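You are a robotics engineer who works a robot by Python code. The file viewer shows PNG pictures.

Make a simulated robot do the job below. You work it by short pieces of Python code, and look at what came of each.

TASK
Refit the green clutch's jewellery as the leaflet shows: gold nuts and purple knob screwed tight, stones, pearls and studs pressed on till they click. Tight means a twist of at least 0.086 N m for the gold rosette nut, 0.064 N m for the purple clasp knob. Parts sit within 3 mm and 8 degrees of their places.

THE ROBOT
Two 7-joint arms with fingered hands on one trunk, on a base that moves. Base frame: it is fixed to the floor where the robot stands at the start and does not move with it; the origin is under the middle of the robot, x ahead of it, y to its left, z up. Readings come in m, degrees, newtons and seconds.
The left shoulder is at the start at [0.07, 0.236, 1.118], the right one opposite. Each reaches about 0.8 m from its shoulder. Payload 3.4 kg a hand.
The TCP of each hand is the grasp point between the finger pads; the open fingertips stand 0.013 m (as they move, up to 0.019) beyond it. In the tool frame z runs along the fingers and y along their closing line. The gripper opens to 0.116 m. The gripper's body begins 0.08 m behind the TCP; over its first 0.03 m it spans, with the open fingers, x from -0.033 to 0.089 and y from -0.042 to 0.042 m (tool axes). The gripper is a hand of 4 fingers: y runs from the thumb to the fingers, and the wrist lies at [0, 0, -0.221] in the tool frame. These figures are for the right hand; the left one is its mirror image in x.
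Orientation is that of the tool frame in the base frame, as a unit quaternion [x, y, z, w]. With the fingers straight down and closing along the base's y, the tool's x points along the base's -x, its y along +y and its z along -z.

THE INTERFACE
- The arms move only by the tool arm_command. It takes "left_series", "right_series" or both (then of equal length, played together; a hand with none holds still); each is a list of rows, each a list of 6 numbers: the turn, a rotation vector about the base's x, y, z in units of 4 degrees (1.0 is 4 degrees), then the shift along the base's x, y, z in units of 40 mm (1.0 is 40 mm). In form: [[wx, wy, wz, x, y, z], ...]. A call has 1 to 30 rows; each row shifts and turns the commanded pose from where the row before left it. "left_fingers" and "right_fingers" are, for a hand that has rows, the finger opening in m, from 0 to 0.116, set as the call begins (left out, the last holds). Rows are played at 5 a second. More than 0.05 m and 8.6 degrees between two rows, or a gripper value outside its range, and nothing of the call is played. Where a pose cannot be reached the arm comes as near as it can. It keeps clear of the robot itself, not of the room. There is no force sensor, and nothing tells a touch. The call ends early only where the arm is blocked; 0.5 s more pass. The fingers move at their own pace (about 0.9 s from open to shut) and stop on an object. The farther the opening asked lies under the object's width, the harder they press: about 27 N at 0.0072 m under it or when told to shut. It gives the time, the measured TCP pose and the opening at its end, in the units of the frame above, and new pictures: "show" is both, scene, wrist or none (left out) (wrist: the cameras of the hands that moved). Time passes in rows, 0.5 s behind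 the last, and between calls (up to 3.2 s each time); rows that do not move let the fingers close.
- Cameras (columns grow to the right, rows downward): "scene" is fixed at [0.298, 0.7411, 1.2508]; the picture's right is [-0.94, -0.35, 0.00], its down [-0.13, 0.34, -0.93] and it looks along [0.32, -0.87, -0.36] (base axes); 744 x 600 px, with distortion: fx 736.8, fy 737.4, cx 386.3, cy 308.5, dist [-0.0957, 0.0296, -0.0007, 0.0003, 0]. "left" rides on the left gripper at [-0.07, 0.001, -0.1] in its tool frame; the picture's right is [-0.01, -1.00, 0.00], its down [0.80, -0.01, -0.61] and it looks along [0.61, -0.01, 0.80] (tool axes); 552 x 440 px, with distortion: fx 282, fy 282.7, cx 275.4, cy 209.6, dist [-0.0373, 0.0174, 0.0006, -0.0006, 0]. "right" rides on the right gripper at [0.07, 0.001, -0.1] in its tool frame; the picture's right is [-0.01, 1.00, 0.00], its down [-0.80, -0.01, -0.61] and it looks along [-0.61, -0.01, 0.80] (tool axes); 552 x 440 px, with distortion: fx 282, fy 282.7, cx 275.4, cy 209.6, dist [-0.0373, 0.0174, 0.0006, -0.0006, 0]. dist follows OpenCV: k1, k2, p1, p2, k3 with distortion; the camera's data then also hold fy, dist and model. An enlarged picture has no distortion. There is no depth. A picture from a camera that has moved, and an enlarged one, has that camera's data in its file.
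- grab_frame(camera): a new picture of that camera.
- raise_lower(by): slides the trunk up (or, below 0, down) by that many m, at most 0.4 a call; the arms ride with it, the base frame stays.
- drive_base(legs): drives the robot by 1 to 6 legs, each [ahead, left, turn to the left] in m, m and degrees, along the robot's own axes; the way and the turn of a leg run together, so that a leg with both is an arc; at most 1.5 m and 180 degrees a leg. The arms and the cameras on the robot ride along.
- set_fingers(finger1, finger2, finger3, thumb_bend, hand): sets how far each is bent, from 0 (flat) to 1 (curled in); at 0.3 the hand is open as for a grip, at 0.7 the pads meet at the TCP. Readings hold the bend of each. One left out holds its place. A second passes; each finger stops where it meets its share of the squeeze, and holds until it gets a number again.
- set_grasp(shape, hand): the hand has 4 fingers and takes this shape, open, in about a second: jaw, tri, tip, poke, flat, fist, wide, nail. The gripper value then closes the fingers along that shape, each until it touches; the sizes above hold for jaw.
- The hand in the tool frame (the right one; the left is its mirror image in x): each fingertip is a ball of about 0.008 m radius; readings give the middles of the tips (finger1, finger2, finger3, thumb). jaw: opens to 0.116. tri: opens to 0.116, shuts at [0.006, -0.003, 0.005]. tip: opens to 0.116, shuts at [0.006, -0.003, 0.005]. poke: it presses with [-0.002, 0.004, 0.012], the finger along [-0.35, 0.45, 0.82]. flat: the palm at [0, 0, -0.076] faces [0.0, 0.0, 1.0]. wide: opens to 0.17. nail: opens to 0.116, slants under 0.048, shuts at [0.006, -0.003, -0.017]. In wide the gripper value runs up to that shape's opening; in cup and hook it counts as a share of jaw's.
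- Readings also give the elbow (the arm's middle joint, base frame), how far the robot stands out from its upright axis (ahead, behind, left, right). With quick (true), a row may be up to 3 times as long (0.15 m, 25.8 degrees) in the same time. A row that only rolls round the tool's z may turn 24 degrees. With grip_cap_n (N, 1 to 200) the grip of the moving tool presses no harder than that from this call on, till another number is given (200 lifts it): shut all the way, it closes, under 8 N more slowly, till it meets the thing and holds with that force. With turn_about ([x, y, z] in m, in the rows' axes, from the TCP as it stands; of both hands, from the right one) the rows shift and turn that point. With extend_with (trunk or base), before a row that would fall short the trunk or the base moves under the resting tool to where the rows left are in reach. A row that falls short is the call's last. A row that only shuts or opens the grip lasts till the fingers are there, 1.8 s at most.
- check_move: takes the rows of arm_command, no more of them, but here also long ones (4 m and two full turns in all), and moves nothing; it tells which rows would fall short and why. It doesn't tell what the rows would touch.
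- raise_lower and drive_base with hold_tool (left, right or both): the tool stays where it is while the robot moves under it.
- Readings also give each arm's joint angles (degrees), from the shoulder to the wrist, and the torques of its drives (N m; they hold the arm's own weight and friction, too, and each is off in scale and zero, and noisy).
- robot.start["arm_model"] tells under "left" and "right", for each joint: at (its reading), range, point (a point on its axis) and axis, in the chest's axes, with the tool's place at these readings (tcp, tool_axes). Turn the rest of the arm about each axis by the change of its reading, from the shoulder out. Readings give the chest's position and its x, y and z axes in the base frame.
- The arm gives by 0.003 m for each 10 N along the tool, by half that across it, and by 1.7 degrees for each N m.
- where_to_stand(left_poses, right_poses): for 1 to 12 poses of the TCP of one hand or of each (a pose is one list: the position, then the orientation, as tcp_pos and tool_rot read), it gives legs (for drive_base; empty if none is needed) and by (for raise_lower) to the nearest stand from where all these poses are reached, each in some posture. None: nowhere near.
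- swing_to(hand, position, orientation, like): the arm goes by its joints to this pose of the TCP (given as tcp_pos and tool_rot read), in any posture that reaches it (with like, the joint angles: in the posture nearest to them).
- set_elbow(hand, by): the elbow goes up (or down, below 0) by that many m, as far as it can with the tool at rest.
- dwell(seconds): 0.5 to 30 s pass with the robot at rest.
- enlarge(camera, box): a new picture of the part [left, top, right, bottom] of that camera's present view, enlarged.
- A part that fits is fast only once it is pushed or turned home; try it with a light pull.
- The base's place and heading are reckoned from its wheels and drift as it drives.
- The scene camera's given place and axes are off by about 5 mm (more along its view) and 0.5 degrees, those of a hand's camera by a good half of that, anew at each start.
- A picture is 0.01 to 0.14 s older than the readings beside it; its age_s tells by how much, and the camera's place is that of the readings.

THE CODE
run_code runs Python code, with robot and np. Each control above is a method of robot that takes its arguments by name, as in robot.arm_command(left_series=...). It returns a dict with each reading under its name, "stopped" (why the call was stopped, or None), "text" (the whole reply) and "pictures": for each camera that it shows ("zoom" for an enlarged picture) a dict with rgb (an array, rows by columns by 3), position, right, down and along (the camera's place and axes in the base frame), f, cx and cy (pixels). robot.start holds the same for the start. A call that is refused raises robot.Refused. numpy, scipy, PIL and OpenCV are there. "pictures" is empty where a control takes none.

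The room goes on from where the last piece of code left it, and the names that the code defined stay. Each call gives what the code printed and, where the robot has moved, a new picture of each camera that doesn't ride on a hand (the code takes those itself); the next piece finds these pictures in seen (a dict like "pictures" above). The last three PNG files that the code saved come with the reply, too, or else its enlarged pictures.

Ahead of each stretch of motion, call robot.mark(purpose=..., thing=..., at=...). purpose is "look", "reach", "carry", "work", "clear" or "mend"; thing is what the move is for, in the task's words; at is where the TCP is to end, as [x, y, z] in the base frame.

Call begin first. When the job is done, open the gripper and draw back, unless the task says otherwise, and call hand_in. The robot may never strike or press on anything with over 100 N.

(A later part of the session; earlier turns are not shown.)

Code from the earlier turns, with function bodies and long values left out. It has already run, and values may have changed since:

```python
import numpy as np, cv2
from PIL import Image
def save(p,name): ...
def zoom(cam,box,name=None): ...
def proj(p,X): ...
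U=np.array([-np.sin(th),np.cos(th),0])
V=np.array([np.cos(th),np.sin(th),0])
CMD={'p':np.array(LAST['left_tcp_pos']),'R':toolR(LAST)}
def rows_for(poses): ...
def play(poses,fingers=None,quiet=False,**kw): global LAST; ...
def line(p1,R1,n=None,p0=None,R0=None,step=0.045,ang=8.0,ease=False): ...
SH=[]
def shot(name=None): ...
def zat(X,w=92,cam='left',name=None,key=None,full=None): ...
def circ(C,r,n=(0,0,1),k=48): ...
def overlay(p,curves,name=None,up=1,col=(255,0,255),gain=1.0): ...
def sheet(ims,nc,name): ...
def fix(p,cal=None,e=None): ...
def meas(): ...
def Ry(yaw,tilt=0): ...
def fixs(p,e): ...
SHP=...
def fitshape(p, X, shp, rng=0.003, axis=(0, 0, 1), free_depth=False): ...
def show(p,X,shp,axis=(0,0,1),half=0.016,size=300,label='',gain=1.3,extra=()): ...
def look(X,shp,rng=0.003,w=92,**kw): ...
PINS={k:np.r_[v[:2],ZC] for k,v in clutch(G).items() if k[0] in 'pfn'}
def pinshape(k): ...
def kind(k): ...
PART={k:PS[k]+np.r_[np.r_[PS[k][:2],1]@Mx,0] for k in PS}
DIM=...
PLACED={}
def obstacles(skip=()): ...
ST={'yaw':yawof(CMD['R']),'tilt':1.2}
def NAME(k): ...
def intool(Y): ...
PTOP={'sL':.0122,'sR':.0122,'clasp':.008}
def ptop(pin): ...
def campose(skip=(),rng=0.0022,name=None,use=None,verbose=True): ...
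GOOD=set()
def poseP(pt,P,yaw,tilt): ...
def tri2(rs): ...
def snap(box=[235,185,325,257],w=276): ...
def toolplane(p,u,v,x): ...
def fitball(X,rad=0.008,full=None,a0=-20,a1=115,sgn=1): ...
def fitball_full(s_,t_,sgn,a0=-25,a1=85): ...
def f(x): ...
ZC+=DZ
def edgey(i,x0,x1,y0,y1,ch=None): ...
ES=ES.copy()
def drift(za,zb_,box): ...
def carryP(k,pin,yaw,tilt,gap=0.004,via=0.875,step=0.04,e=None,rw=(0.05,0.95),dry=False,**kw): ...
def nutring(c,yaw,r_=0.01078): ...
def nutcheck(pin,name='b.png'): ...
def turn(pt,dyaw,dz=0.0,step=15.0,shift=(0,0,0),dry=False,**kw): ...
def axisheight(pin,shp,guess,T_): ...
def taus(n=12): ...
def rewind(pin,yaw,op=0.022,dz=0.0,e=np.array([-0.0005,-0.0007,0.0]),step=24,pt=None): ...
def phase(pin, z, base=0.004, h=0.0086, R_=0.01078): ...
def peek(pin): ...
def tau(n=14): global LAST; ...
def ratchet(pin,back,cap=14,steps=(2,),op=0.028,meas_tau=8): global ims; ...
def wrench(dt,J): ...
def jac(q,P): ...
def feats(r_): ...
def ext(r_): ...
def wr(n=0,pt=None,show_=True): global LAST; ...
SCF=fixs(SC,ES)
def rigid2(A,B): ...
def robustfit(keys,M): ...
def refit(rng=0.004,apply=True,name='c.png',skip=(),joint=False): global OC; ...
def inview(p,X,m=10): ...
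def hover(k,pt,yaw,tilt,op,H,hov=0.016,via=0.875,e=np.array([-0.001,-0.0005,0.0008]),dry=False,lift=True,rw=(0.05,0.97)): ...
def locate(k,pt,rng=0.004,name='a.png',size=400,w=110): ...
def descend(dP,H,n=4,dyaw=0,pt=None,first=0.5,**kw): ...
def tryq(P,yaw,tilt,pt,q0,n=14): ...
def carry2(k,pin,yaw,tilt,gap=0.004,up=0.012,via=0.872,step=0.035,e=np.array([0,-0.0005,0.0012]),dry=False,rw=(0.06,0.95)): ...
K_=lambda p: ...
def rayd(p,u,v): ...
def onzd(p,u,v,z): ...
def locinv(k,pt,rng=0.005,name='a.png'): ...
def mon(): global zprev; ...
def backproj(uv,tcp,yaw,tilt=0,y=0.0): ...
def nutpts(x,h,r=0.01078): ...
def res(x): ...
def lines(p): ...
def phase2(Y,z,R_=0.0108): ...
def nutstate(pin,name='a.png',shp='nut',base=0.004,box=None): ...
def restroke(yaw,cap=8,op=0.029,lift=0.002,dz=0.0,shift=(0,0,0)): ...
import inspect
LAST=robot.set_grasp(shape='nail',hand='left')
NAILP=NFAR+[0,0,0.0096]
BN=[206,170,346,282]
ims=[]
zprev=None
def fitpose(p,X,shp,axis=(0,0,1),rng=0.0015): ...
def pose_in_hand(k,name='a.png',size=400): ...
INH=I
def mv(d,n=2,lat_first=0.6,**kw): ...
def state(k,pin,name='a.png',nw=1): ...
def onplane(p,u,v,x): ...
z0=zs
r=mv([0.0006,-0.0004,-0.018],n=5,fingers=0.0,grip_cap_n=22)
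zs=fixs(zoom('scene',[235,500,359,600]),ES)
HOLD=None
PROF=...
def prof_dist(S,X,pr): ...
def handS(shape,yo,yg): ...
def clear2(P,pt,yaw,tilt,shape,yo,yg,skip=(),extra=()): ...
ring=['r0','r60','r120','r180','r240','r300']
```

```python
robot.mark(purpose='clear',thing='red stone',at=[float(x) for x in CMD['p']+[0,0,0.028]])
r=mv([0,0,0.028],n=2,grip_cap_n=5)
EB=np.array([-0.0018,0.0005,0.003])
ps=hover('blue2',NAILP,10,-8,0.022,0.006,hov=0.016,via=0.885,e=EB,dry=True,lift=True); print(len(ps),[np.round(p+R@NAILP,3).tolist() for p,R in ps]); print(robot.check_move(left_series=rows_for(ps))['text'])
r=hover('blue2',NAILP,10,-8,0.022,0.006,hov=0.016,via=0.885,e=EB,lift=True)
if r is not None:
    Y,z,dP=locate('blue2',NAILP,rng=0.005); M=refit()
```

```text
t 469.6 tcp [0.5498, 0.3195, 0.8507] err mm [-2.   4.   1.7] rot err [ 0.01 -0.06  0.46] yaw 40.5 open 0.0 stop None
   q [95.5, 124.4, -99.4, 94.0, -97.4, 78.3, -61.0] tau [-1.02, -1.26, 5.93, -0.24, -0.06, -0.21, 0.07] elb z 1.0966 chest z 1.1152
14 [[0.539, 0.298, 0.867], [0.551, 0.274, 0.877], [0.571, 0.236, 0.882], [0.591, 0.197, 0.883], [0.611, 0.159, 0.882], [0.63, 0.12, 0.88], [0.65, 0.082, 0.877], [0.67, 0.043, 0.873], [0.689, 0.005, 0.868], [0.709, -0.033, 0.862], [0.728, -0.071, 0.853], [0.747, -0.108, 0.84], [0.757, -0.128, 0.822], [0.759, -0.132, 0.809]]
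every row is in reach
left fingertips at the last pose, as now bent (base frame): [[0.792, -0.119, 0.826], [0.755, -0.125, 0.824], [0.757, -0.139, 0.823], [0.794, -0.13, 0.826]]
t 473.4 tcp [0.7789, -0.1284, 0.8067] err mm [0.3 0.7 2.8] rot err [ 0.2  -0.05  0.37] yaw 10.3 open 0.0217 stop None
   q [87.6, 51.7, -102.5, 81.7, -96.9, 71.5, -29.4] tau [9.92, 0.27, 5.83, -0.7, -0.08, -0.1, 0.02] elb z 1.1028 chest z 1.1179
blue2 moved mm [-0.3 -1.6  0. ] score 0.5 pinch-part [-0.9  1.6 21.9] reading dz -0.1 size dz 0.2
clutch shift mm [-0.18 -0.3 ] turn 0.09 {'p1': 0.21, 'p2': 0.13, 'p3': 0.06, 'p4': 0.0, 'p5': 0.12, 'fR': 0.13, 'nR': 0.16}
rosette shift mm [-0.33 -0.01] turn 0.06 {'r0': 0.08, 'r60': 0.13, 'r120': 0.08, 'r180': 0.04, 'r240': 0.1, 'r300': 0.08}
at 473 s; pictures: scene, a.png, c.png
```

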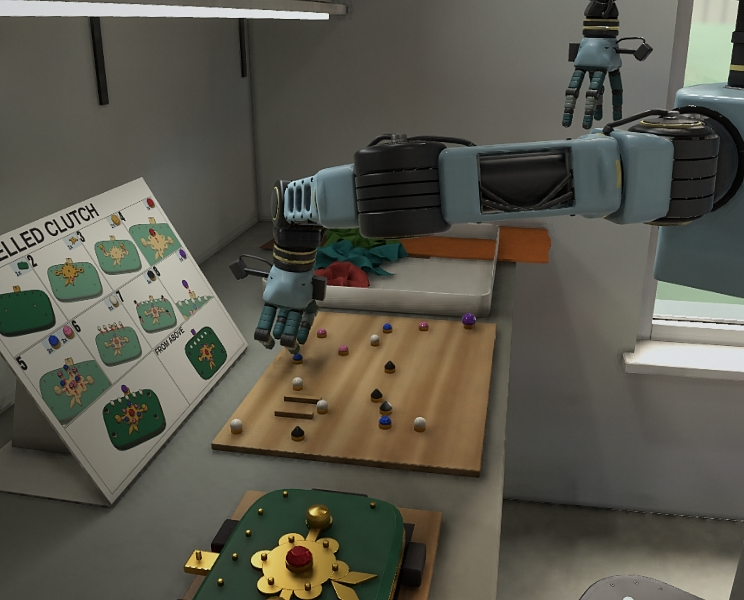

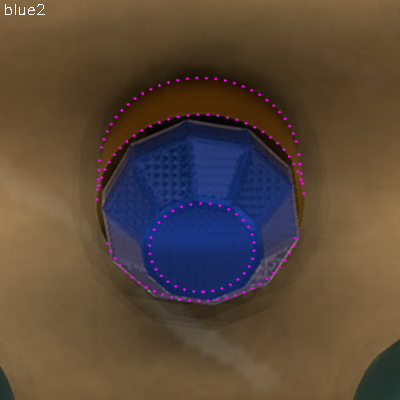

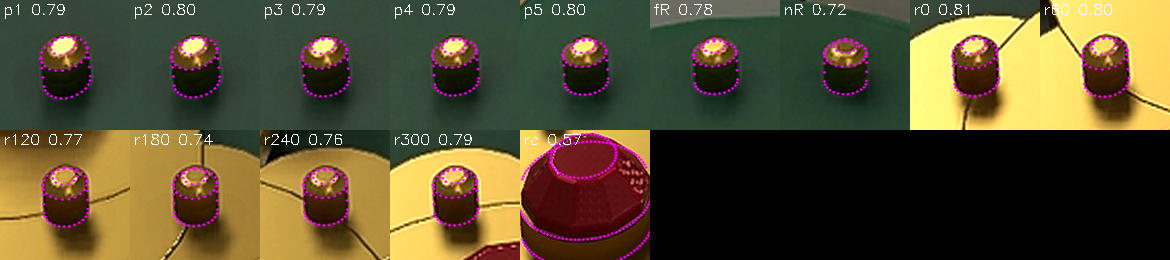

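```python
PART['blue2']=Y
r=descend(dP,0.0060,n=3,pt=NAILP)
Y,z,dP=locate('blue2',NAILP,rng=0.003)
zoom('scene',[30,325,170,440],'b.png'); zoom('scene',[140,270,260,390],'c.png');
```

```text
t 474.3 tcp [0.7792, -0.1303, 0.7902] err mm [-0.3  0.4  2.2] rot err [0.18 0.07 0.49] yaw 10.5 open 0.0217 stop None
   q [85.8, 50.7, -102.8, 80.1, -97.4, 69.6, -29.5] tau [10.13, 0.53, 5.22, -0.28, -0.08, -0.12, 0.1] elb z 1.0952 chest z 1.1179
blue2 moved mm [ 0.3 -1.4  0. ] score 0.51 pinch-part [-0.6  1.   4.1] reading dz 1.2 size dz -0.9
at 474 s; pictures: scene, a.png, b.png, c.png
```

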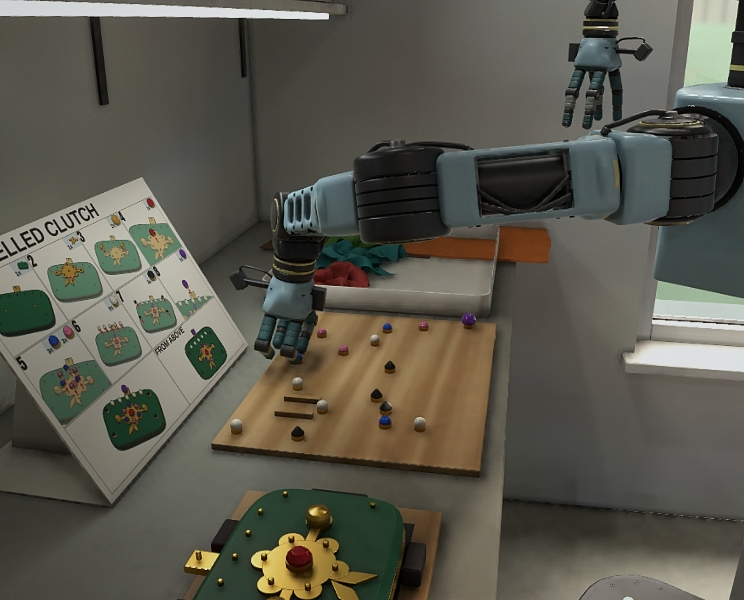

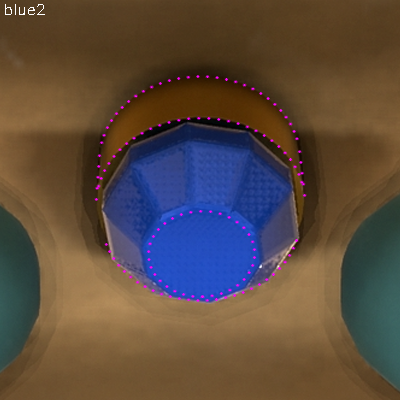

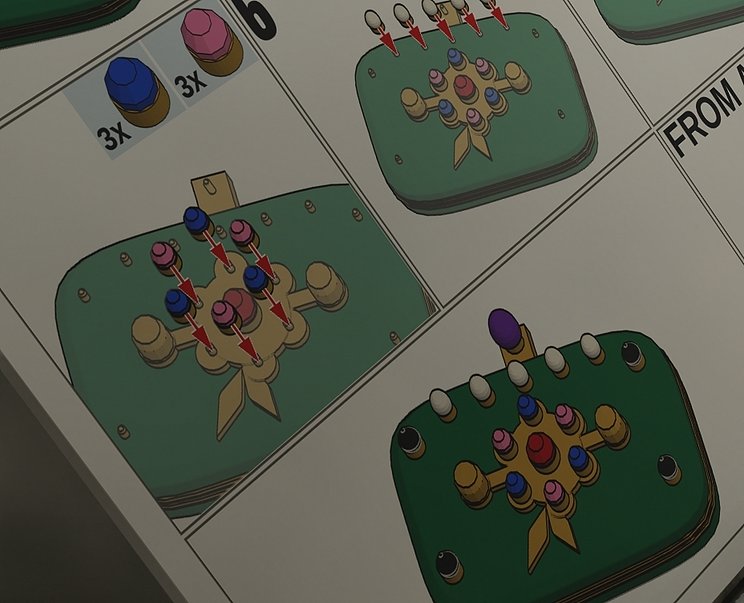

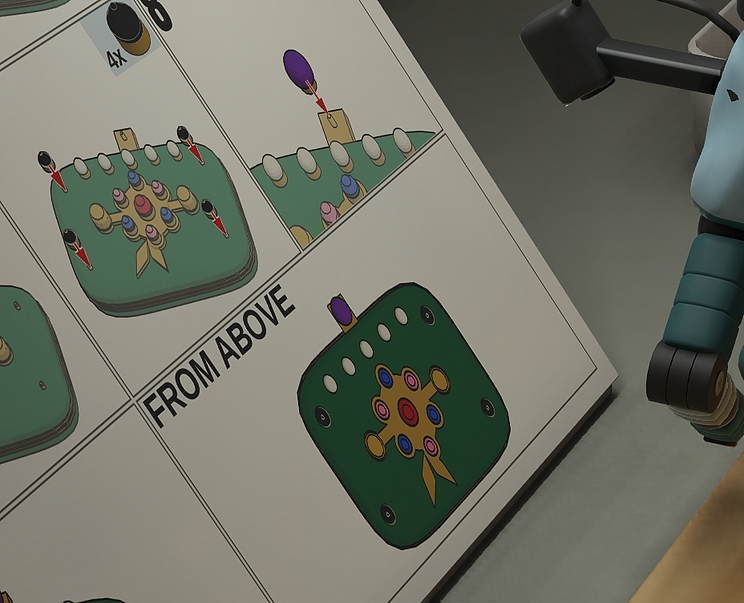

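```python
def loc2(k,pt,rng=0.004,name='a.png',size=350):
    shot(); Y,sc,z=look(PART[k],SHP[kind(k)],rng=rng,w=110); Yf,scf=fitshape(z,Y,SHP[kind(k)],rng=0.0005,free_depth=True); tp,Rt=meas()
    zr=(np.array(LAST['left_tcp_pos'])-tp)[2]; sz=float(np.clip((Yf-Y)[2],-0.0025,0.0025)); dz=(0-zr+sz)/3
    d=Y-z['position']; Y2=Y+d*dz/d[2]; dP=tp+Rt@pt-Y2
    print(k,'moved',np.round((Y-PART[k])*1e3,1),'sc',round(sc,2),'pinch-part',np.round(dP*1e3,1),'in tool',np.round(Rt.T@dP*1e3,1),'(reading dz',round(zr*1e3,1),'size dz',round(sz*1e3,1),')')
    if name: Image.fromarray(show(z,Y,SHP[kind(k)],size=size,label=k)).save(name)
    if sc>0.35: PART[k]=Y
    return dP,sc,Y2
def grab(k,pt,H,dP,pin,yaw,cap=5,lift=0.012,nh=4):
    global INH,HOLD,ims,zprev,AX
    d=np.array([0,0,H])-dP
    ps=line(CMD['p']+d,CMD['R'],n=1)
    r=play(ps+[ps[-1]]*nh,fingers=0.0,grip_cap_n=cap,quiet=True); tips=np.array(r['left_fingertips'])*1e3; print('tips',np.round(tips[1:3],1).tolist())
    dP,sc,Y2=loc2(k,pt,rng=0.003,name=None); INH=intool(Y2); ims=[];zprev=None; mon()
    if sc<0.35 or np.linalg.norm(dP[:2])>0.002 or tips[1,1]-tips[2,1]<17: print('GRIP DOUBTFUL'); Image.fromarray(np.hstack(ims)).save('a.png'); return False
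    HOLD=k; robot.mark(purpose='carry',thing=NAME(k),at=[float(x) for x in ptop(pin)-Ry(yaw,ST['tilt'])@INH])
    p0=CMD['p'].copy(); r=play([(p0+[0,0,lift*a],CMD['R']) for a in (0.35,1)],quiet=True); mon(); Image.fromarray(np.hstack(ims)).save('b.png')
    tips=np.array(r['left_fingertips'])*1e3
    if tips[1,1]-tips[2,1]<17: print('LOST',tips); return False
    I0=INH; I,AX,z=pose_in_hand(k,size=350); print('slip',np.round((I-I0)*1e3,2)); INH=I; return True
dP,sc,Y2=loc2('blue2',NAILP,rng=0.003)
ok=grab('blue2',NAILP,0.006,dP,'r0',10)
```

```text
blue2 moved [ 0.3 -1.4  0. ] sc 0.51 pinch-part [-0.1  1.1  4.8] in tool [-0.7  1.1 -4.8] (reading dz 1.2 size dz -0.9 )
tips [[18.8, 11.0, -16.7], [19.5, -10.2, -17.4]]
blue2 moved [ 0.6 -0.6  0. ] sc 0.54 pinch-part [0.  0.  6.2] in tool [-0.9  0.  -6.2] (reading dz 0.2 size dz -0.2 )
   t 475.7 drift None [  6.8 -18.1  11.  -16.7 -10.2 -17.4  -6.5 -18. ]
   t 476.5 drift (np.float64(0.21), np.float64(-2.09), 0.409) [  6.8 -18.1  10.4 -17.2 -10.2 -17.4  -6.5 -18. ]
blue2 in tool [19.76  0.28 -0.88] axis in tool (deg x,y) [-8.2  0.7] world lean [-0.   0.5] score 0.56 upright score 0.53
slip [ 0.14 -0.09  0.56]
at 477 s; pictures: scene, b.png, a.png
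```

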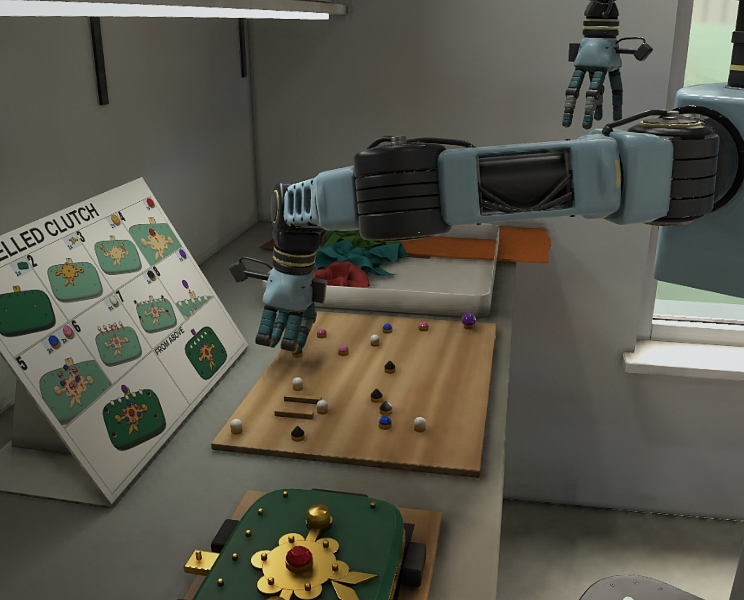

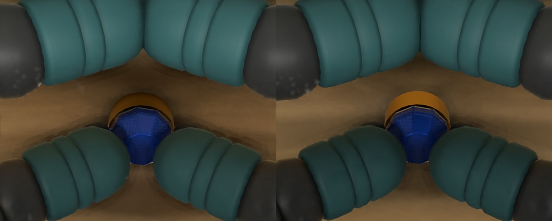

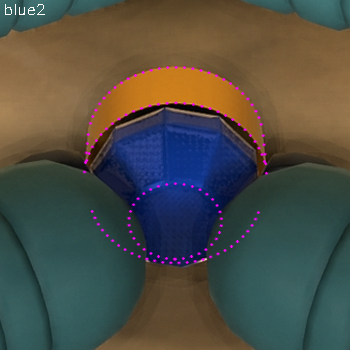

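```python
def pathclear(ps,shape,yo,held=None,skip=()):
    H=handS(shape,yo,yo); best=(1,None,None); obs=obstacles(list(skip)+([held] if held else [])); pp=[(CMD['p'],CMD['R'])]+list(ps)
    for i in range(1,len(pp)):
        for a in (0.25,0.5,0.75,1):
            p=pp[i-1][0]*(1-a)+pp[i][0]*a; R=pp[i][1] if a>0.5 else pp[i-1][1]; S=p+H[:,:3]@R.T; rr=H[:,3]
            if held:
                c=p+R@INH; t=np.linspace(0,6.28,9)[:8]; S=np.vstack([S,c+DIM[kind(held)][0]*np.stack([np.cos(t),np.sin(t),0*t],1)]); rr=np.r_[rr,np.zeros(8)]
            for k,X,r_,h in obs:
                if np.linalg.norm((X-p)[:2])>0.1: continue
                pr=PROF[kind(k)] if (k in PART) else [(0,0),(r_,0),(r_,h),(0,h)]
                d=np.min(prof_dist(S,X,pr)-rr)
                if d<best[0]: best=(round(float(d),4),k,i)
            ins=(S@V>0.50)&(S@V<0.665)&(S@U>0.08)&(S@U<0.33)
            if ins.any() and np.min((S[:,2]-rr)[ins])-ZC<best[0]: best=(round(float(np.min((S[:,2]-rr)[ins])-ZC),4),'clutch',i)
    return best
EC=np.array([-0.0015,0.0008,0.0012])
def bring(k,pin,yaw,tilt,gap=0.003,shape='nail',via=0.872,step=0.036,minc=0.002,e=None):
    e=EC if e is None else e
    ps=carry2(k,pin,yaw,tilt,gap=gap,up=0,via=via,step=step,e=e,dry=True); c=pathclear(ps,shape,0.011 if shape=='nail' else 0.014,k,[pin]); print('rows',len(ps),'clear',c)
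    if c[0]<minc: return None
    r=carry2(k,pin,yaw,tilt,gap=gap,up=0,via=via,step=step,e=e)
    if r is None: return None
    print(np.round(np.array(r['left_fingertips'])[1:3]*1e3,1).tolist()); return al(k,pin)
def al(k,pin,name='a.png',pn='c.png'):
    shot(); T_,n=campose(skip=[pin,'clasp'] if pin!='clasp' else [pin],name=pn); tp,Rt=meas(); shp=SHP[kind(k)]
    Y,sc,z=look(tp+Rt@INH,shp,rng=0.0025,w=110); Yf,scf=fitshape(z,Y,shp,rng=0.0005,free_depth=True)
    if name: Image.fromarray(show(z,Y,shp,size=300,label=k)).save(name)
    d=T_(Y)-ptop(pin); df=T_(Yf)-ptop(pin); print('in hand change',np.round((intool(Y)-INH)*1e3,2),'sc',round(sc,2),'| part - pin top',np.round(d*1e3,2),'free',np.round(df*1e3,2))
    return (d+df)/2 if sc>0.3 else None
dm=bring('blue2','r0',10,-8)
```

```text
rows 18 clear (0.0108, 'clutch', 18)
t 481.2 tcp [0.5822, 0.3116, 0.8452] err mm [-2.2  0.7  0.7] rot err [ 0.09 -0.06  0.36] yaw 10.4 open 0.0001 stop None
   q [99.0, 118.7, -103.2, 87.0, -93.8, 76.3, -92.7] tau [-0.3, -1.77, 5.5, 0.34, 0.02, -0.08, 0.11] elb z 1.0992 chest z 1.1205
[[19.5, 10.4, -17.2], [19.5, -10.2, -17.4]]
cam corr mm [ 0.79  0.63 -0.42] mrad [ 0.1 -0.3 -0.2] pins {'p5': 0.02, 'r180': 0.03}
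in hand change [-0.15  0.16  0.02] sc 0.5 | part - pin top [-1.05 -0.09  2.31] free [-0.97 -0.07  2.44]
at 481 s; pictures: scene, c.png, a.png
```

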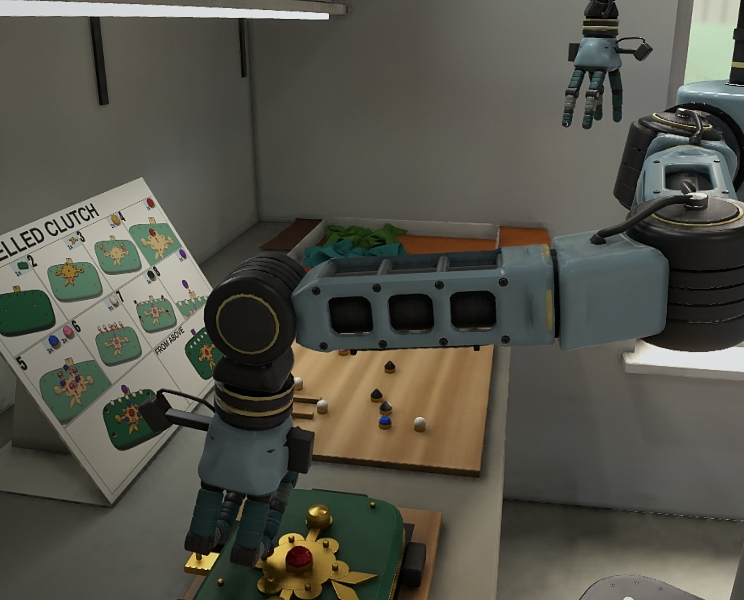

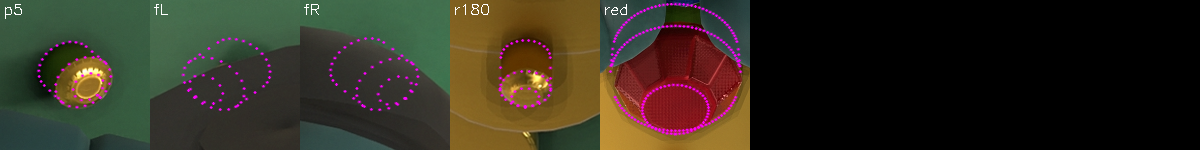

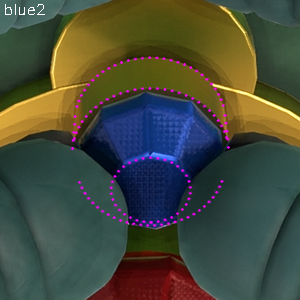

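```python
def hidden(pf,X):
    tp,Rt=meas(); o=np.array(pf['position']); d=X-o; L=np.linalg.norm(d); d/=L; B=[]
    for f in LAST['left_fingertips']:
        f=np.array(f); sg=np.sign(f[1]) if abs(f[1])>1e-3 else 1
        if f[2]<-0.008: kn=np.array([f[0],sg*(0.048+0.5*abs(f[1])),-0.042])
        else: kn=np.array([f[0],sg*(0.039+0.3*abs(f[1])),-0.038])
        B+=[(tp+Rt@(f+(kn-f)*t),0.0098+0.003*t) for t in np.linspace(0,1,9)]+[(tp+Rt@(kn+(np.array([f[0],sg*0.026,-0.08])-kn)*t),0.0130) for t in np.linspace(0,1,7)]
    for k,X_,r_,h in obstacles(list(PINS)):
        if k!='rail' and np.linalg.norm((X_-X)[:2])>0.004: B+=[(X_+[0,0,h*0.35],r_+0.002),(X_+[0,0,h*0.6],r_+0.001)]
    if HOLD: B+=[(tp+Rt@INH+[0,0,0.006],DIM[kind(HOLD)][0]+0.003)]
    for c,r_ in B:
        t=(c-o)@d
        if 0<t<L and np.linalg.norm(c-o-t*d)<r_: return True
    return proj(pf,X)[1]>335
dm=al('blue2','r0'); save(SH[-1]['full'],'b.png')
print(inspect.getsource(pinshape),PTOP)
```

```text
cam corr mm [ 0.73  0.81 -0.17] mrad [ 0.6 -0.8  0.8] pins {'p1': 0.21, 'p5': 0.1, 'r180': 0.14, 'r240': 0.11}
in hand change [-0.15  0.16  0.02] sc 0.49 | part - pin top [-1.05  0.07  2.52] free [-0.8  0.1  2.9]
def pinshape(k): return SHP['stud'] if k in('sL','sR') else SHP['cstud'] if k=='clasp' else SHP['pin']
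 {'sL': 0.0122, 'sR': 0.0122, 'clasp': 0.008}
at 481 s; pictures: c.png, a.png, b.png
```

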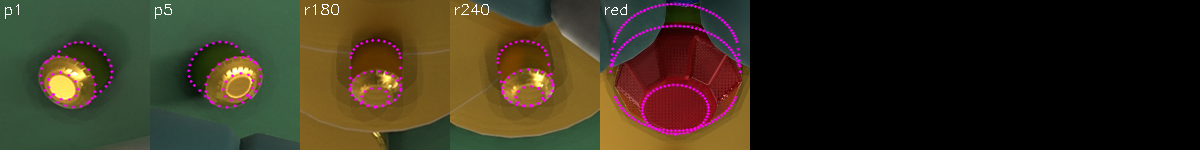

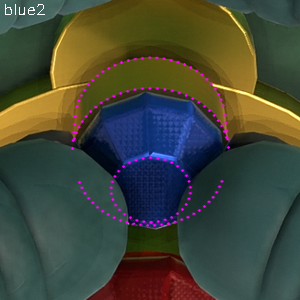

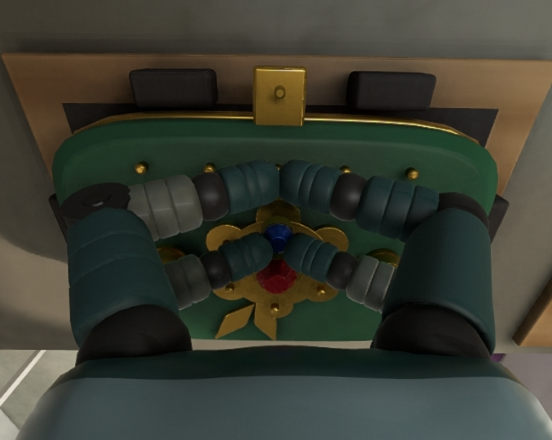

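```python
r=mv([0.0008,-0.0001,-0.0072],n=3,lat_first=0.25)
g,h=state('blue2','r0',nw=1)
if np.linalg.norm(g[:2])<0.0012:
    robot.mark(purpose='work',thing='blue stone',at=[float(x) for x in CMD['p']+[0,0,-0.004]])
    for i in range(3):
        r=mv([0,0,-0.0012],n=1); g,h=state('blue2','r0',nw=2)
```

```text
t 482.1 tcp [0.5845, 0.3115, 0.8396] err mm [-0.7  0.7  2.3] rot err [ 0.09 -0.06  0.36] yaw 10.4 open 0.0001 stop None
   q [98.8, 118.3, -104.3, 86.7, -93.6, 75.1, -92.5] tau [-0.2, -1.61, 6.01, -0.03, 0.12, -0.18, 0.02] elb z 1.0959 chest z 1.1205
n 3 part-seat mm [ 0.18 -0.65  1.42] lean [0.2 0.2] sc 0.58 | on axis gap 1.3 lat 0.68 | in hand change [0.06 0.21 0.2 ] | hand says [ 0.25 -0.85  1.63]
   tips [[19.5, 10.4, -17.2], [19.5, -10.2, -17.4]]
   force on world N [-0.3 -0.3  0.3] twist 0.002 +- 0.028
t 483.0 tcp [0.5849, 0.3124, 0.8384] err mm [-0.3  1.6  2.3] rot err [ 0.09 -0.06  0.36] yaw 10.4 open 0.0001 stop None
   q [98.8, 118.3, -104.4, 86.7, -93.6, 75.0, -92.5] tau [-0.46, -2.31, 5.35, -0.09, 0.29, -0.17, 0.1] elb z 1.0959 chest z 1.1206
n 3 part-seat mm [ 0.21 -0.72  1.02] lean [ 0.3 -0.1] sc 0.56 | on axis gap 0.84 lat 0.78 | in hand change [-0.06  0.28  0.  ] | hand says [ 0.21 -1.01  1.02]
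   tips [[19.5, 10.4, -17.2], [19.5, -10.2, -17.4]]
   force on world N [-0.2 -1.3 -1.1] twist 0.025 +- 0.023
t 484.5 tcp [0.5847, 0.3124, 0.8379] err mm [-0.5  1.6  3. ] rot err [ 0.09 -0.06  0.36] yaw 10.4 open 0.0001 stop None
   q [98.8, 118.3, -104.5, 86.6, -93.5, 74.9, -92.6] tau [-0.92, -1.48, 4.25, 0.85, 0.35, 0.49, 0.07] elb z 1.0989 chest z 1.1206
n 4 part-seat mm [ 0.   -0.68  0.65] lean [ 0.6 -0.9] sc 0.56 | on axis gap 0.76 lat 0.75 | in hand change [-0.08  0.32 -0.08] | hand says [-0.   -1.01  0.56]
   tips [[19.5, 10.3, -16.6], [19.5, -10.2, -17.4]]
   force on world N [-2.8 -2.2 -1.2] twist 0.044 +- 0.023
t 486.0 tcp [0.5843, 0.3116, 0.8374] err mm [-0.9  0.8  3.7] rot err [0.08 0.06 0.35] yaw 10.3 open 0.0001 stop None
   q [98.7, 118.1, -104.7, 86.5, -93.5, 74.7, -92.6] tau [-0.67, -2.32, 4.14, 0.59, 0.53, 0.26, 0.05] elb z 1.0975 chest z 1.1206
n 3 part-seat mm [-0.01 -0.24 -0.04] lean [0.6 0.9] sc 0.54 | on axis gap -0.18 lat 0.15 | in hand change [ 0.01  0.51 -0.2 ] | hand says [ 0.12 -0.74 -0.24]
   tips [[19.5, 10.3, -16.6], [19.5, -10.2, -17.4]]
   force on world N [-1.  -2.4 -2.5] twist 0.003 +- 0.023
at 487 s; pictures: scene, a.png
```

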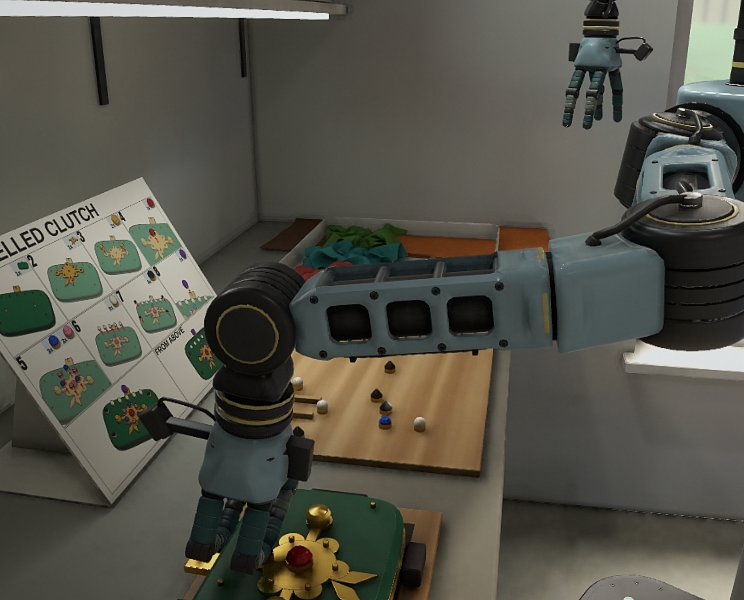

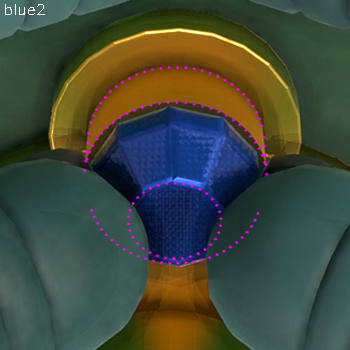

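```python
p0=CMD['p'].copy()
ps=[(p0+[0.0002,0.0005,z_],CMD['R']) for z_ in (-0.003,-0.005,-0.005,-0.001,0.003,0.006)]
r=play(ps,fingers=0.0,grip_cap_n=6)
g,h=state('blue2','r0',nw=1)
```

```text
t 488.7 tcp [0.5837, 0.3114, 0.8428] err mm [-1.7  0.1  3.1] rot err [ 0.09 -0.06  0.36] yaw 10.4 open 0.0001 stop None
   q [98.1, 118.3, -103.6, 86.9, -93.3, 75.2, -92.4] tau [-0.4, -1.96, 5.66, -0.22, -0.01, -0.09, 0.1] elb z 1.098 chest z 1.1205
n 2 part-seat mm [-3.05 -1.08 -5.41] lean [-0.2  2. ] sc 0.5 | on axis gap 0.39 lat -0.05 | in hand change [4.61 0.64 9.15] | hand says [ 0.28 -1.14  4.3 ]
   tips [[18.3, 7.9, -18.5], [19.0, -6.0, -18.8]]
   force on world N [-0.2  0.  -0.4] twist 0.03 +- 0.028
at 489 s; pictures: scene, a.png
```

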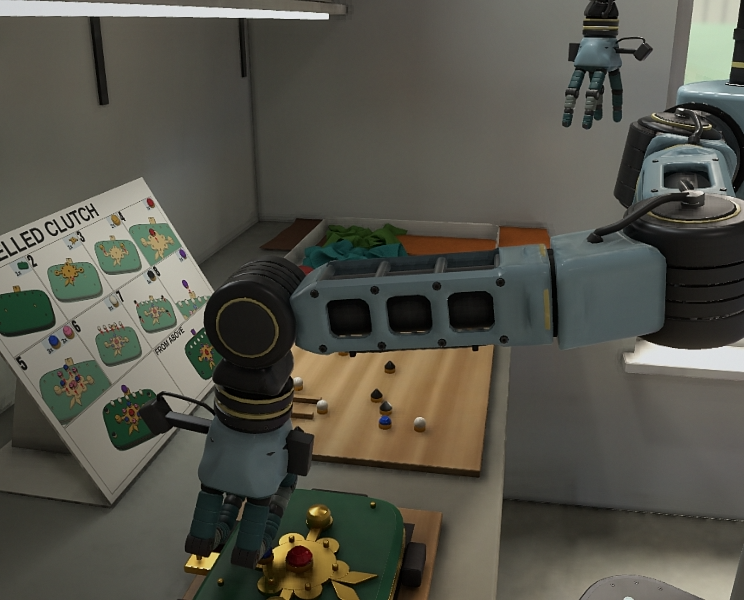

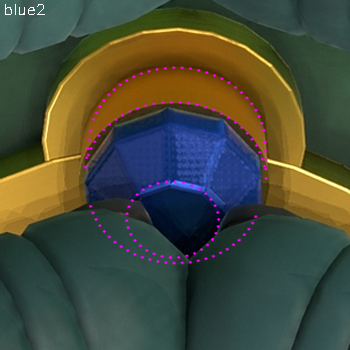

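```python
def done(k,pin):
    global HOLD
    PLACED[k]=(PINS[pin].copy(),pin); (GOOD.add if isinstance(GOOD,set) else GOOD.append)(k); HOLD=None
done('blue2','r0')
shot(); T_,n=campose(skip=['clasp','r0','blue2']); zc=fix(zat(ptop('clasp'),w=70,full=fix(SH[-1]['full']))); CLV=(zc,T_); overlay(zc,[circ(ptop('clasp'),0.0015)],'b.png')
def reach(k,pt,yaw,tilt,op,H,shape='nail',hov=0.016,via=0.885,minc=0.0015,skip=(),e=None):
    e=EB if e is None else e
    ps=hover(k,pt,yaw,tilt,op,H,hov=hov,via=via,e=e,dry=True,lift=True); c=pathclear(ps,shape,op/2+0.008,None,skip); print('rows',len(ps),'clear',c)
    if c[0]<minc: return None
    r=hover(k,pt,yaw,tilt,op,H,hov=hov,via=via,e=e,lift=True)
    if r is None: return None
    dP,sc,Y2=loc2(k,pt,rng=0.005); return dP if sc>0.35 else None
dP=reach('blue3',NAILP,120,-8,0.022,0.006)
if dP is not None: M=refit()
```

```text
cam corr mm [-0.37  0.08 -0.05] mrad [-0.   0.  -0.1] pins {'r180': 0.06, 'r240': 0.07}
rows 17 clear (0.0074, 'blue2', 1)
t 493.1 tcp [0.5638, 0.0108, 0.8063] err mm [-0.9  0.6  2.4] rot err [-0.05  0.1   0.09] yaw 120.1 open 0.0218 stop None
   q [89.5, 94.4, -107.7, 126.6, -102.0, 83.5, 82.1] tau [3.45, -0.24, 4.98, 0.74, -0.02, 0.14, 0.03] elb z 1.1077 chest z 1.1166
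blue3 moved [ 1.2 -0.3  0. ] sc 0.61 pinch-part [-1.3  0.6 21.7] in tool [ -4.2   0.9 -21.3] (reading dz -0.6 size dz 0.4 )
clutch shift mm [-0.04 -0.3 ] turn -0.02 {'p1': 0.21, 'p2': 0.14, 'p3': 0.05, 'p4': 0.02, 'p5': 0.12, 'fR': 0.17, 'nR': 0.11}
rosette shift mm [ 0.   -0.37] turn -0.21 {'r0': 0.3, 'r60': 0.17, 'r120': 0.06, 'r180': 0.15, 'r240': 0.08, 'r300': 0.09}
at 493 s; pictures: scene, b.png, a.png, c.png
```

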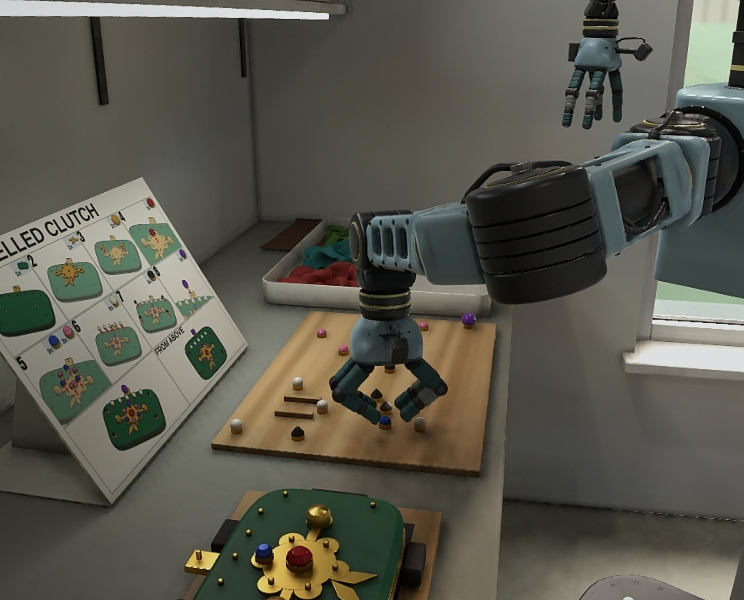

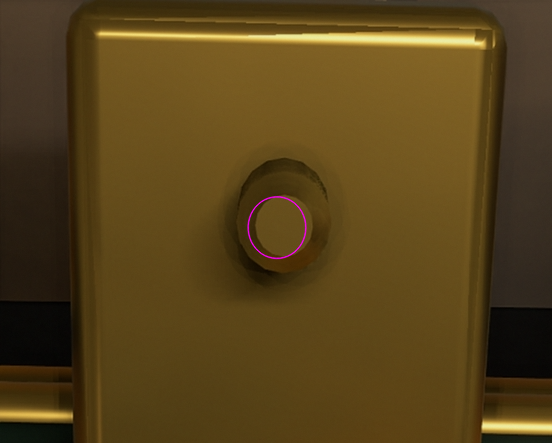

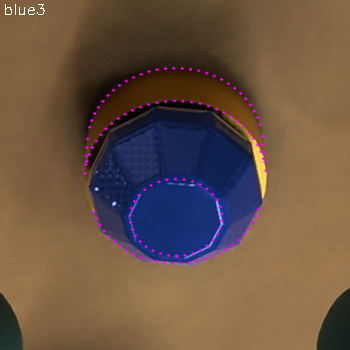

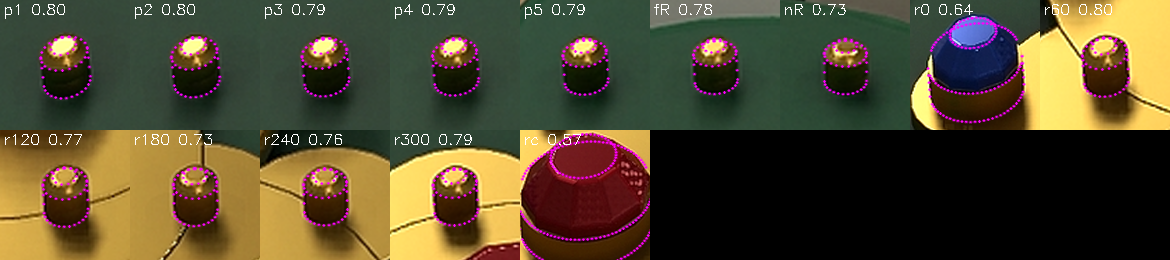

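```python
r=descend(dP,0.0063,n=3,pt=NAILP)
dP,sc,Y2=loc2('blue3',NAILP,rng=0.003)
ok=sc>0.35 and np.linalg.norm(dP[:2])<0.003 and grab('blue3',NAILP,0.006,dP,'r120',130)
```

```text
t 494.9 tcp [0.5648, 0.0105, 0.7917] err mm [-1.3  0.9  3.2] rot err [-0.11  0.01  0.09] yaw 120.1 open 0.0218 stop None
   q [87.7, 93.2, -108.8, 125.4, -103.4, 80.8, 82.5] tau [4.64, 0.41, 5.47, 0.44, 0.04, 0.3, -0.01] elb z 1.1047 chest z 1.1166
blue3 moved [ 1.2 -1.1  0. ] sc 0.62 pinch-part [-0.9 -0.   6.5] in tool [-1.3  0.8 -6.4] (reading dz 0.5 size dz 0.1 )
tips [[19.3, 10.8, -16.9], [19.3, -11.2, -16.7]]
blue3 moved [-0.5  0.5  0. ] sc 0.55 pinch-part [-0.2 -0.3  6.2] in tool [-0.7  0.3 -6.2] (reading dz -1.1 size dz 0.2 )
   t 496.3 drift None [  5.1 -17.7  10.8 -16.9 -11.2 -16.7  -7.2 -18.5]
   t 497.3 drift (np.float64(-0.08), np.float64(-0.14), 0.606) [  6.  -18.2  10.8 -16.9 -11.2 -16.7  -7.2 -18.5]
blue3 in tool [19.75  0.03 -1.04] axis in tool (deg x,y) [-7.6  0.8] world lean [-0.5 -0.5] score 0.59 upright score 0.56
slip [ 0.34 -0.06  0.4 ]
at 497 s; pictures: scene, b.png, a.png
```

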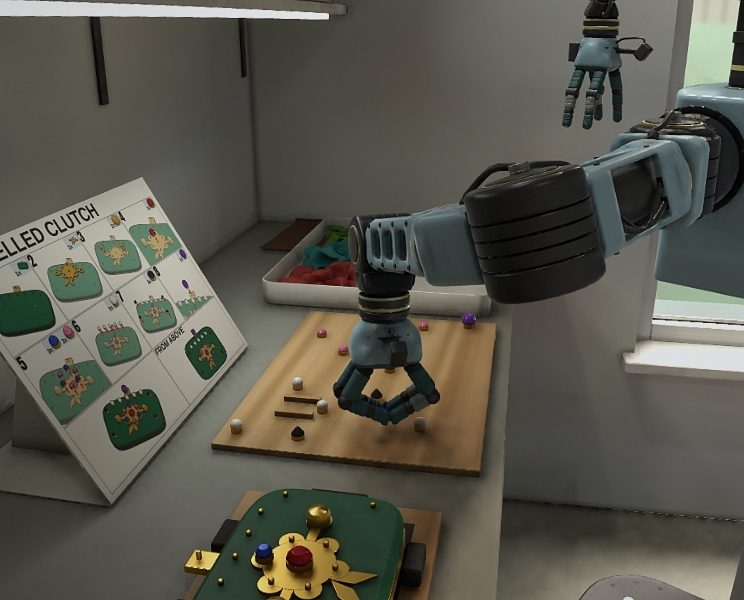

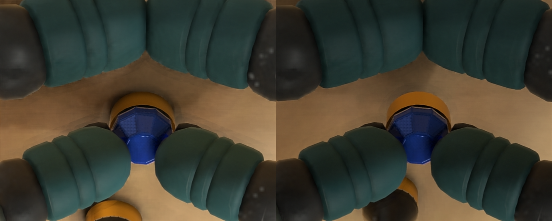

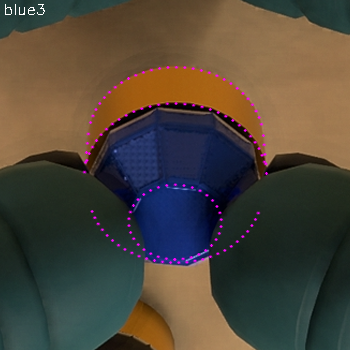

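```python
dm=bring('blue3','r120',130,-8)
```

```text
rows 14 clear (0.0101, 'red', 14)
t 500.5 tcp [0.5008, 0.3426, 0.8473] err mm [-1.2  1.2  3. ] rot err [-0.    0.09  0.21] yaw 130.2 open 0.0013 stop None
   q [94.2, 123.8, -99.7, 89.4, -99.6, 87.3, 24.6] tau [-1.79, -0.56, 5.21, -0.14, -0.11, 0.03, 0.1] elb z 1.1025 chest z 1.1145
[[19.3, 10.8, -16.9], [19.3, -11.2, -16.7]]
cam corr mm [-0.78 -0.09  0.22] mrad [-0.1  0.1 -0.2] pins {'p4': 0.14, 'fL': 0.09, 'nL': 0.08, 'r240': 0.03, 'r300': 0.08, 'blue2': 0.14}
in hand change [-0.07 -0.03  0.01] sc 0.59 | part - pin top [-1.78 -0.3   3.9 ] free [-1.47 -0.65  3.15]
at 500 s; pictures: scene, c.png, a.png
```

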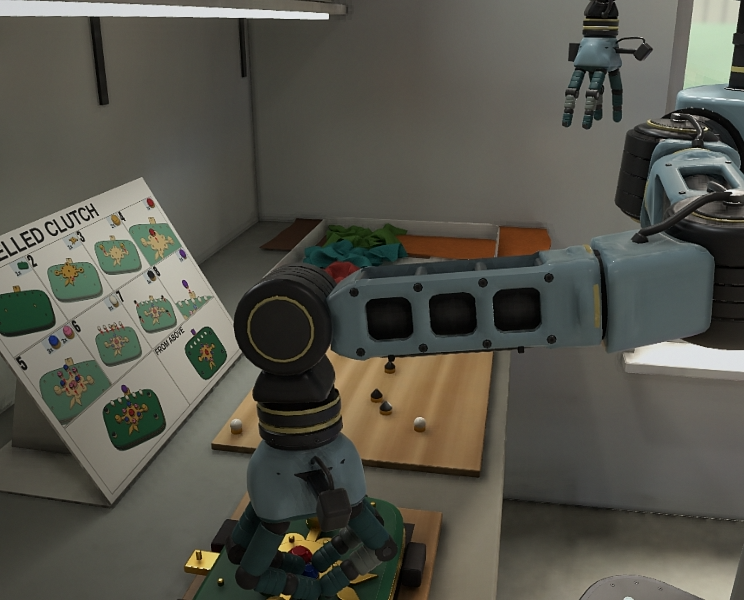

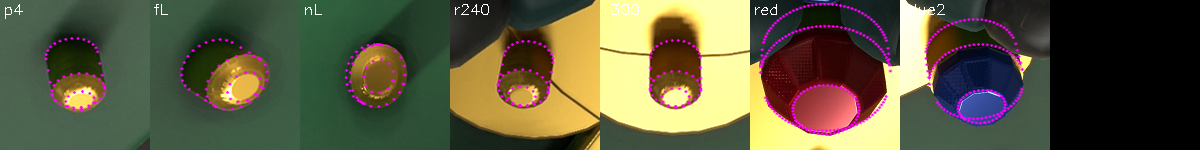

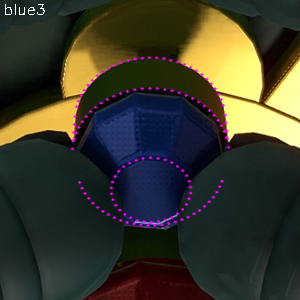

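```python
def lower(k,pin,dm,to=0.0015):
    r=mv(np.r_[-0.8*dm[:2],-(dm[2]+0.005-to+0.0008)],n=3,lat_first=0.25,quiet=True)
    g,h=state(k,pin,nw=0); tp,Rt=meas()
    return g,h
def presspull(k,pin,h,g=None,cap=7,depth=0.0065,pull=0.004):
    p0=CMD['p'].copy(); D=h+depth; lat=np.zeros(2) if g is None else -np.clip(g[:2],-0.0008,0.0008)*0.7
    robot.mark(purpose='work',thing=NAME(k),at=[float(x) for x in p0-[0,0,h]])
    ps=[(p0+np.r_[lat,z_],CMD['R']) for z_ in (-D*0.4,-D*0.8,-D)]
    r=play(ps,fingers=0.0,grip_cap_n=cap,quiet=True); print('pressed:'); g2,h2=state(k,pin,nw=0,name='b.png')
    p1=CMD['p'].copy(); U_=depth+pull
    r=play([(p1+[0,0,U_*a],CMD['R']) for a in (0.35,0.7,1)],quiet=True); print('pulled:'); return seated(k,pin)
def seated(k,pin,name='a.png'):
    shot(); T_,n=campose(skip=[pin,'clasp',k],verbose=False); tp,Rt=meas(); shp=SHP[kind(k)]; X=2*PINS[pin]-T_(PINS[pin])
    Y,sc,z=look(X,shp,rng=0.003,w=110); o0=T_(z['position']); d0=T_(Y)-o0; A=PINS[pin]; t=((A-o0)[:2]@d0[:2])/(d0[:2]@d0[:2]); Xq=o0+d0*t; lat=np.cross(np.r_[d0[:2],0]/np.linalg.norm(d0[:2]),Xq-A)[2]
    print('n',n,'gap',round((Xq[2]-A[2])*1e3,2),'lat',round(lat*1e3,2),'sc',round(sc,2),'hand is up',round((T_(tp+Rt@INH)-A)[2]*1e3,1),'tips',np.round(np.array(LAST['left_fingertips'])[1:3,1]*1e3,1))
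    if name: Image.fromarray(show(z,Y,shp,size=300,label=k)).save(name)
    return Xq[2]-A[2]
g,h=lower('blue3','r120',dm)
if np.linalg.norm(g[:2])<0.0012 and h<0.0032: gap=presspull('blue3','r120',h,g)
```

```text
n 7 part-seat mm [0.29 0.07 1.1 ] lean [-1.5  0.1] sc 0.62 | on axis gap 1.06 lat 0.13 | in hand change [-0.06 -0.17 -0.15] | hand says [ 0.19 -0.07  0.95]
   tips [[19.3, 10.8, -16.9], [19.3, -11.2, -16.7]]
   force on world N [ 0.2 -0.2  0.3] twist 0.05 +- 0.04
pressed:
n 7 part-seat mm [ 0.31 -0.55 -0.94] lean [ 0.4 -0.8] sc 0.59 | on axis gap -0.03 lat -0.12 | in hand change [ 0.13 -0.46 -1.07] | hand says [-0.22 -0.64 -1.98]
   tips [[18.5, 10.2, -17.9], [18.3, -11.1, -18.3]]
   force on world N [-2.5 -2.4 -6.3] twist -0.04 +- 0.04
pulled:
n 4 gap 0.12 lat -0.13 sc 0.49 hand is up 3.9 tips [ 6.8 -6.3]
at 504 s; pictures: scene, b.png, a.png
```

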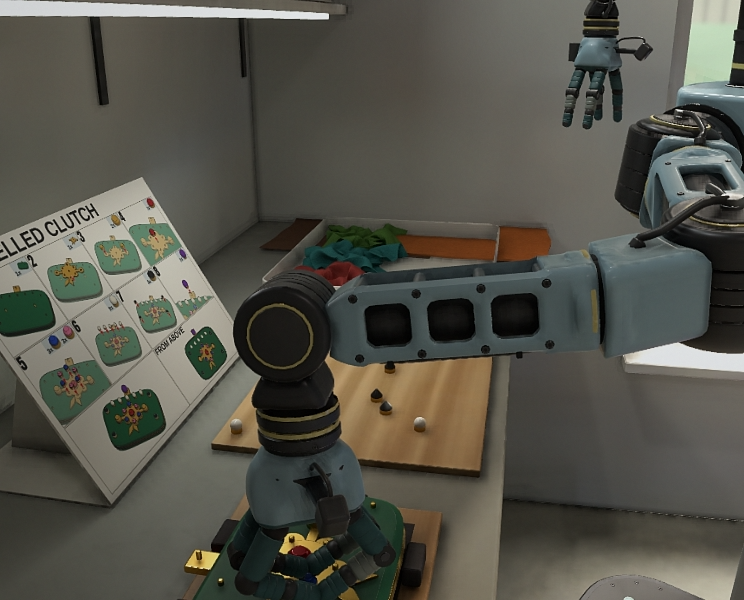

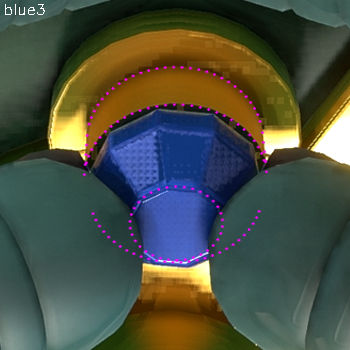

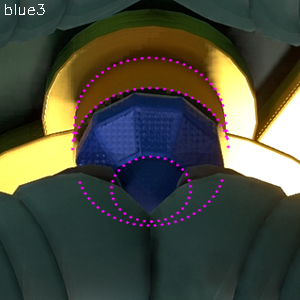

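```python
done('blue3','r120')
print([(y,clear2(PART['blue1']+[0,0,0.006],NAILP,y,-8,'nail',0.019,0.011,skip=['blue1'])) for y in (140,150,160)])
dP=reach('blue1',NAILP,150,-8,0.022,0.006)
if dP is not None: M=refit()
```

```text
[(140, (np.float64(0.006668582625689147), 'pearl1')), (150, (np.float64(0.009830496057469825), 'pearl1')), (160, (np.float64(0.011511602696369909), 'pink3'))]
rows 17 clear (0.0043, 'nutB', 1)
t 507.7 tcp [0.6579, -0.2767, 0.8074] err mm [-1.8  0.7  3.5] rot err [-0.04  0.19  0.52] yaw 150.5 open 0.0213 stop None
   q [87.1, 32.2, -101.9, 84.0, -85.8, 82.4, 129.7] tau [10.87, 0.13, 5.35, -0.38, 0.08, 0.13, 0.11] elb z 1.0982 chest z 1.1183
blue1 moved [ 1.2 -2.   0. ] sc 0.7 pinch-part [-2.3  1.7 22. ] in tool [ -5.9  -0.4 -21.4] (reading dz 1.1 size dz -0.6 )
clutch shift mm [-0.03 -0.03] turn 0.01 {'p1': 0.19, 'p2': 0.14, 'p3': 0.06, 'p4': 0.02, 'p5': 0.1, 'fR': 0.19, 'nR': 0.11}
rosette shift mm [ 0.03 -0.06] turn -0.02 {'rc': 0.33, 'r0': 0.24, 'r60': 0.29, 'r180': 0.13, 'r240': 0.06, 'r300': 0.2}
at 508 s; pictures: scene, a.png, c.png
```

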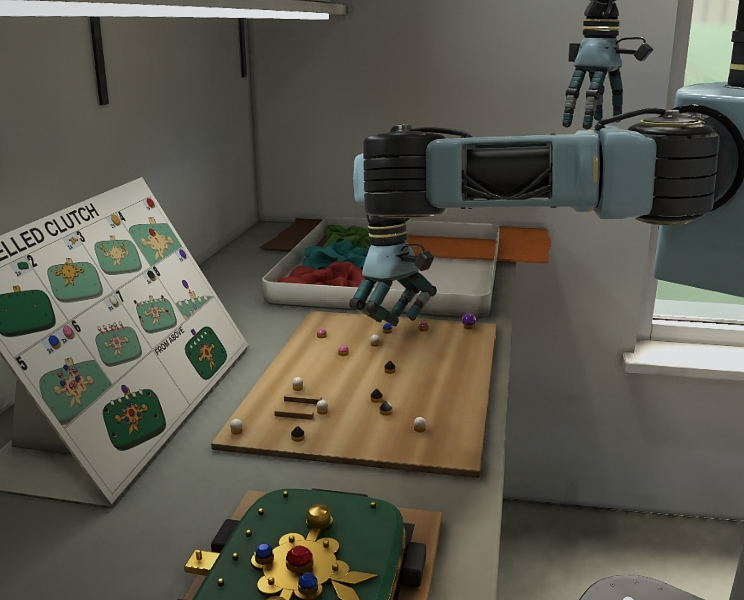

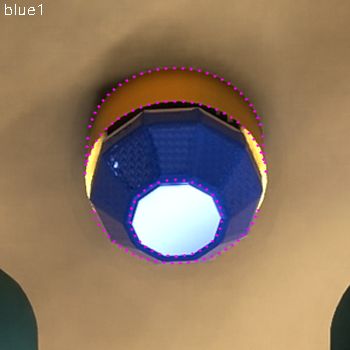

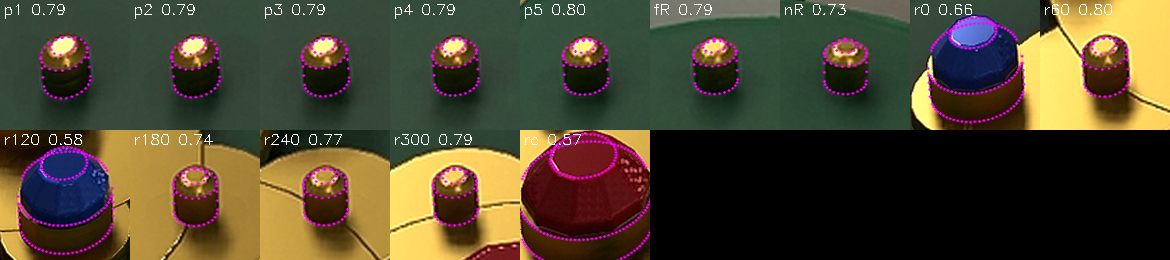

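```python
print({k:np.round((M[k]-PINS[k])*1e3,2).tolist() for k in M if k[0]=='r'})
def sceneview(pins,name='a.png',size=370):
    ims=[]; used={pn:k for k,(X,pn) in PLACED.items()}
    for pn in pins:
        u,v=proj(SCF,PINS[pn]+[0,0,0.006]); l=u-62; t=min(v-50,500); z=fixs(zoom('scene',[l,t,l+124,t+100]),ES); z['_c']={}; shp=SHP[kind(used[pn])]
        Y,sc=fitshape(z,PINS[pn],shp,0.0012); print(pn,np.round((Y-PINS[pn])*1e3,2),round(sc,2))
        ims.append(show(z,PINS[pn],shp,half=0.014,size=size,label=pn))
    sheet(ims,4,name)
sceneview(['r120','r0','rc'])
```

```text
{'r0': [0.16, -0.18, -0.0], 'r60': [-0.15, 0.25, 0.0], 'r120': [0.34, -1.18, 0.0], 'r180': [-0.13, 0.02, 0.0], 'r240': [-0.04, -0.05, 0.0], 'r300': [-0.1, 0.18, 0.0], 'rc': [0.26, -0.21, 0.0]}
r120 [ 0.35 -0.83  0.  ] 0.55
r0 [ 0.17 -0.24  0.  ] 0.59
rc [ 0.22 -0.3  -0.  ] 0.54
at 508 s; pictures: a.png
```

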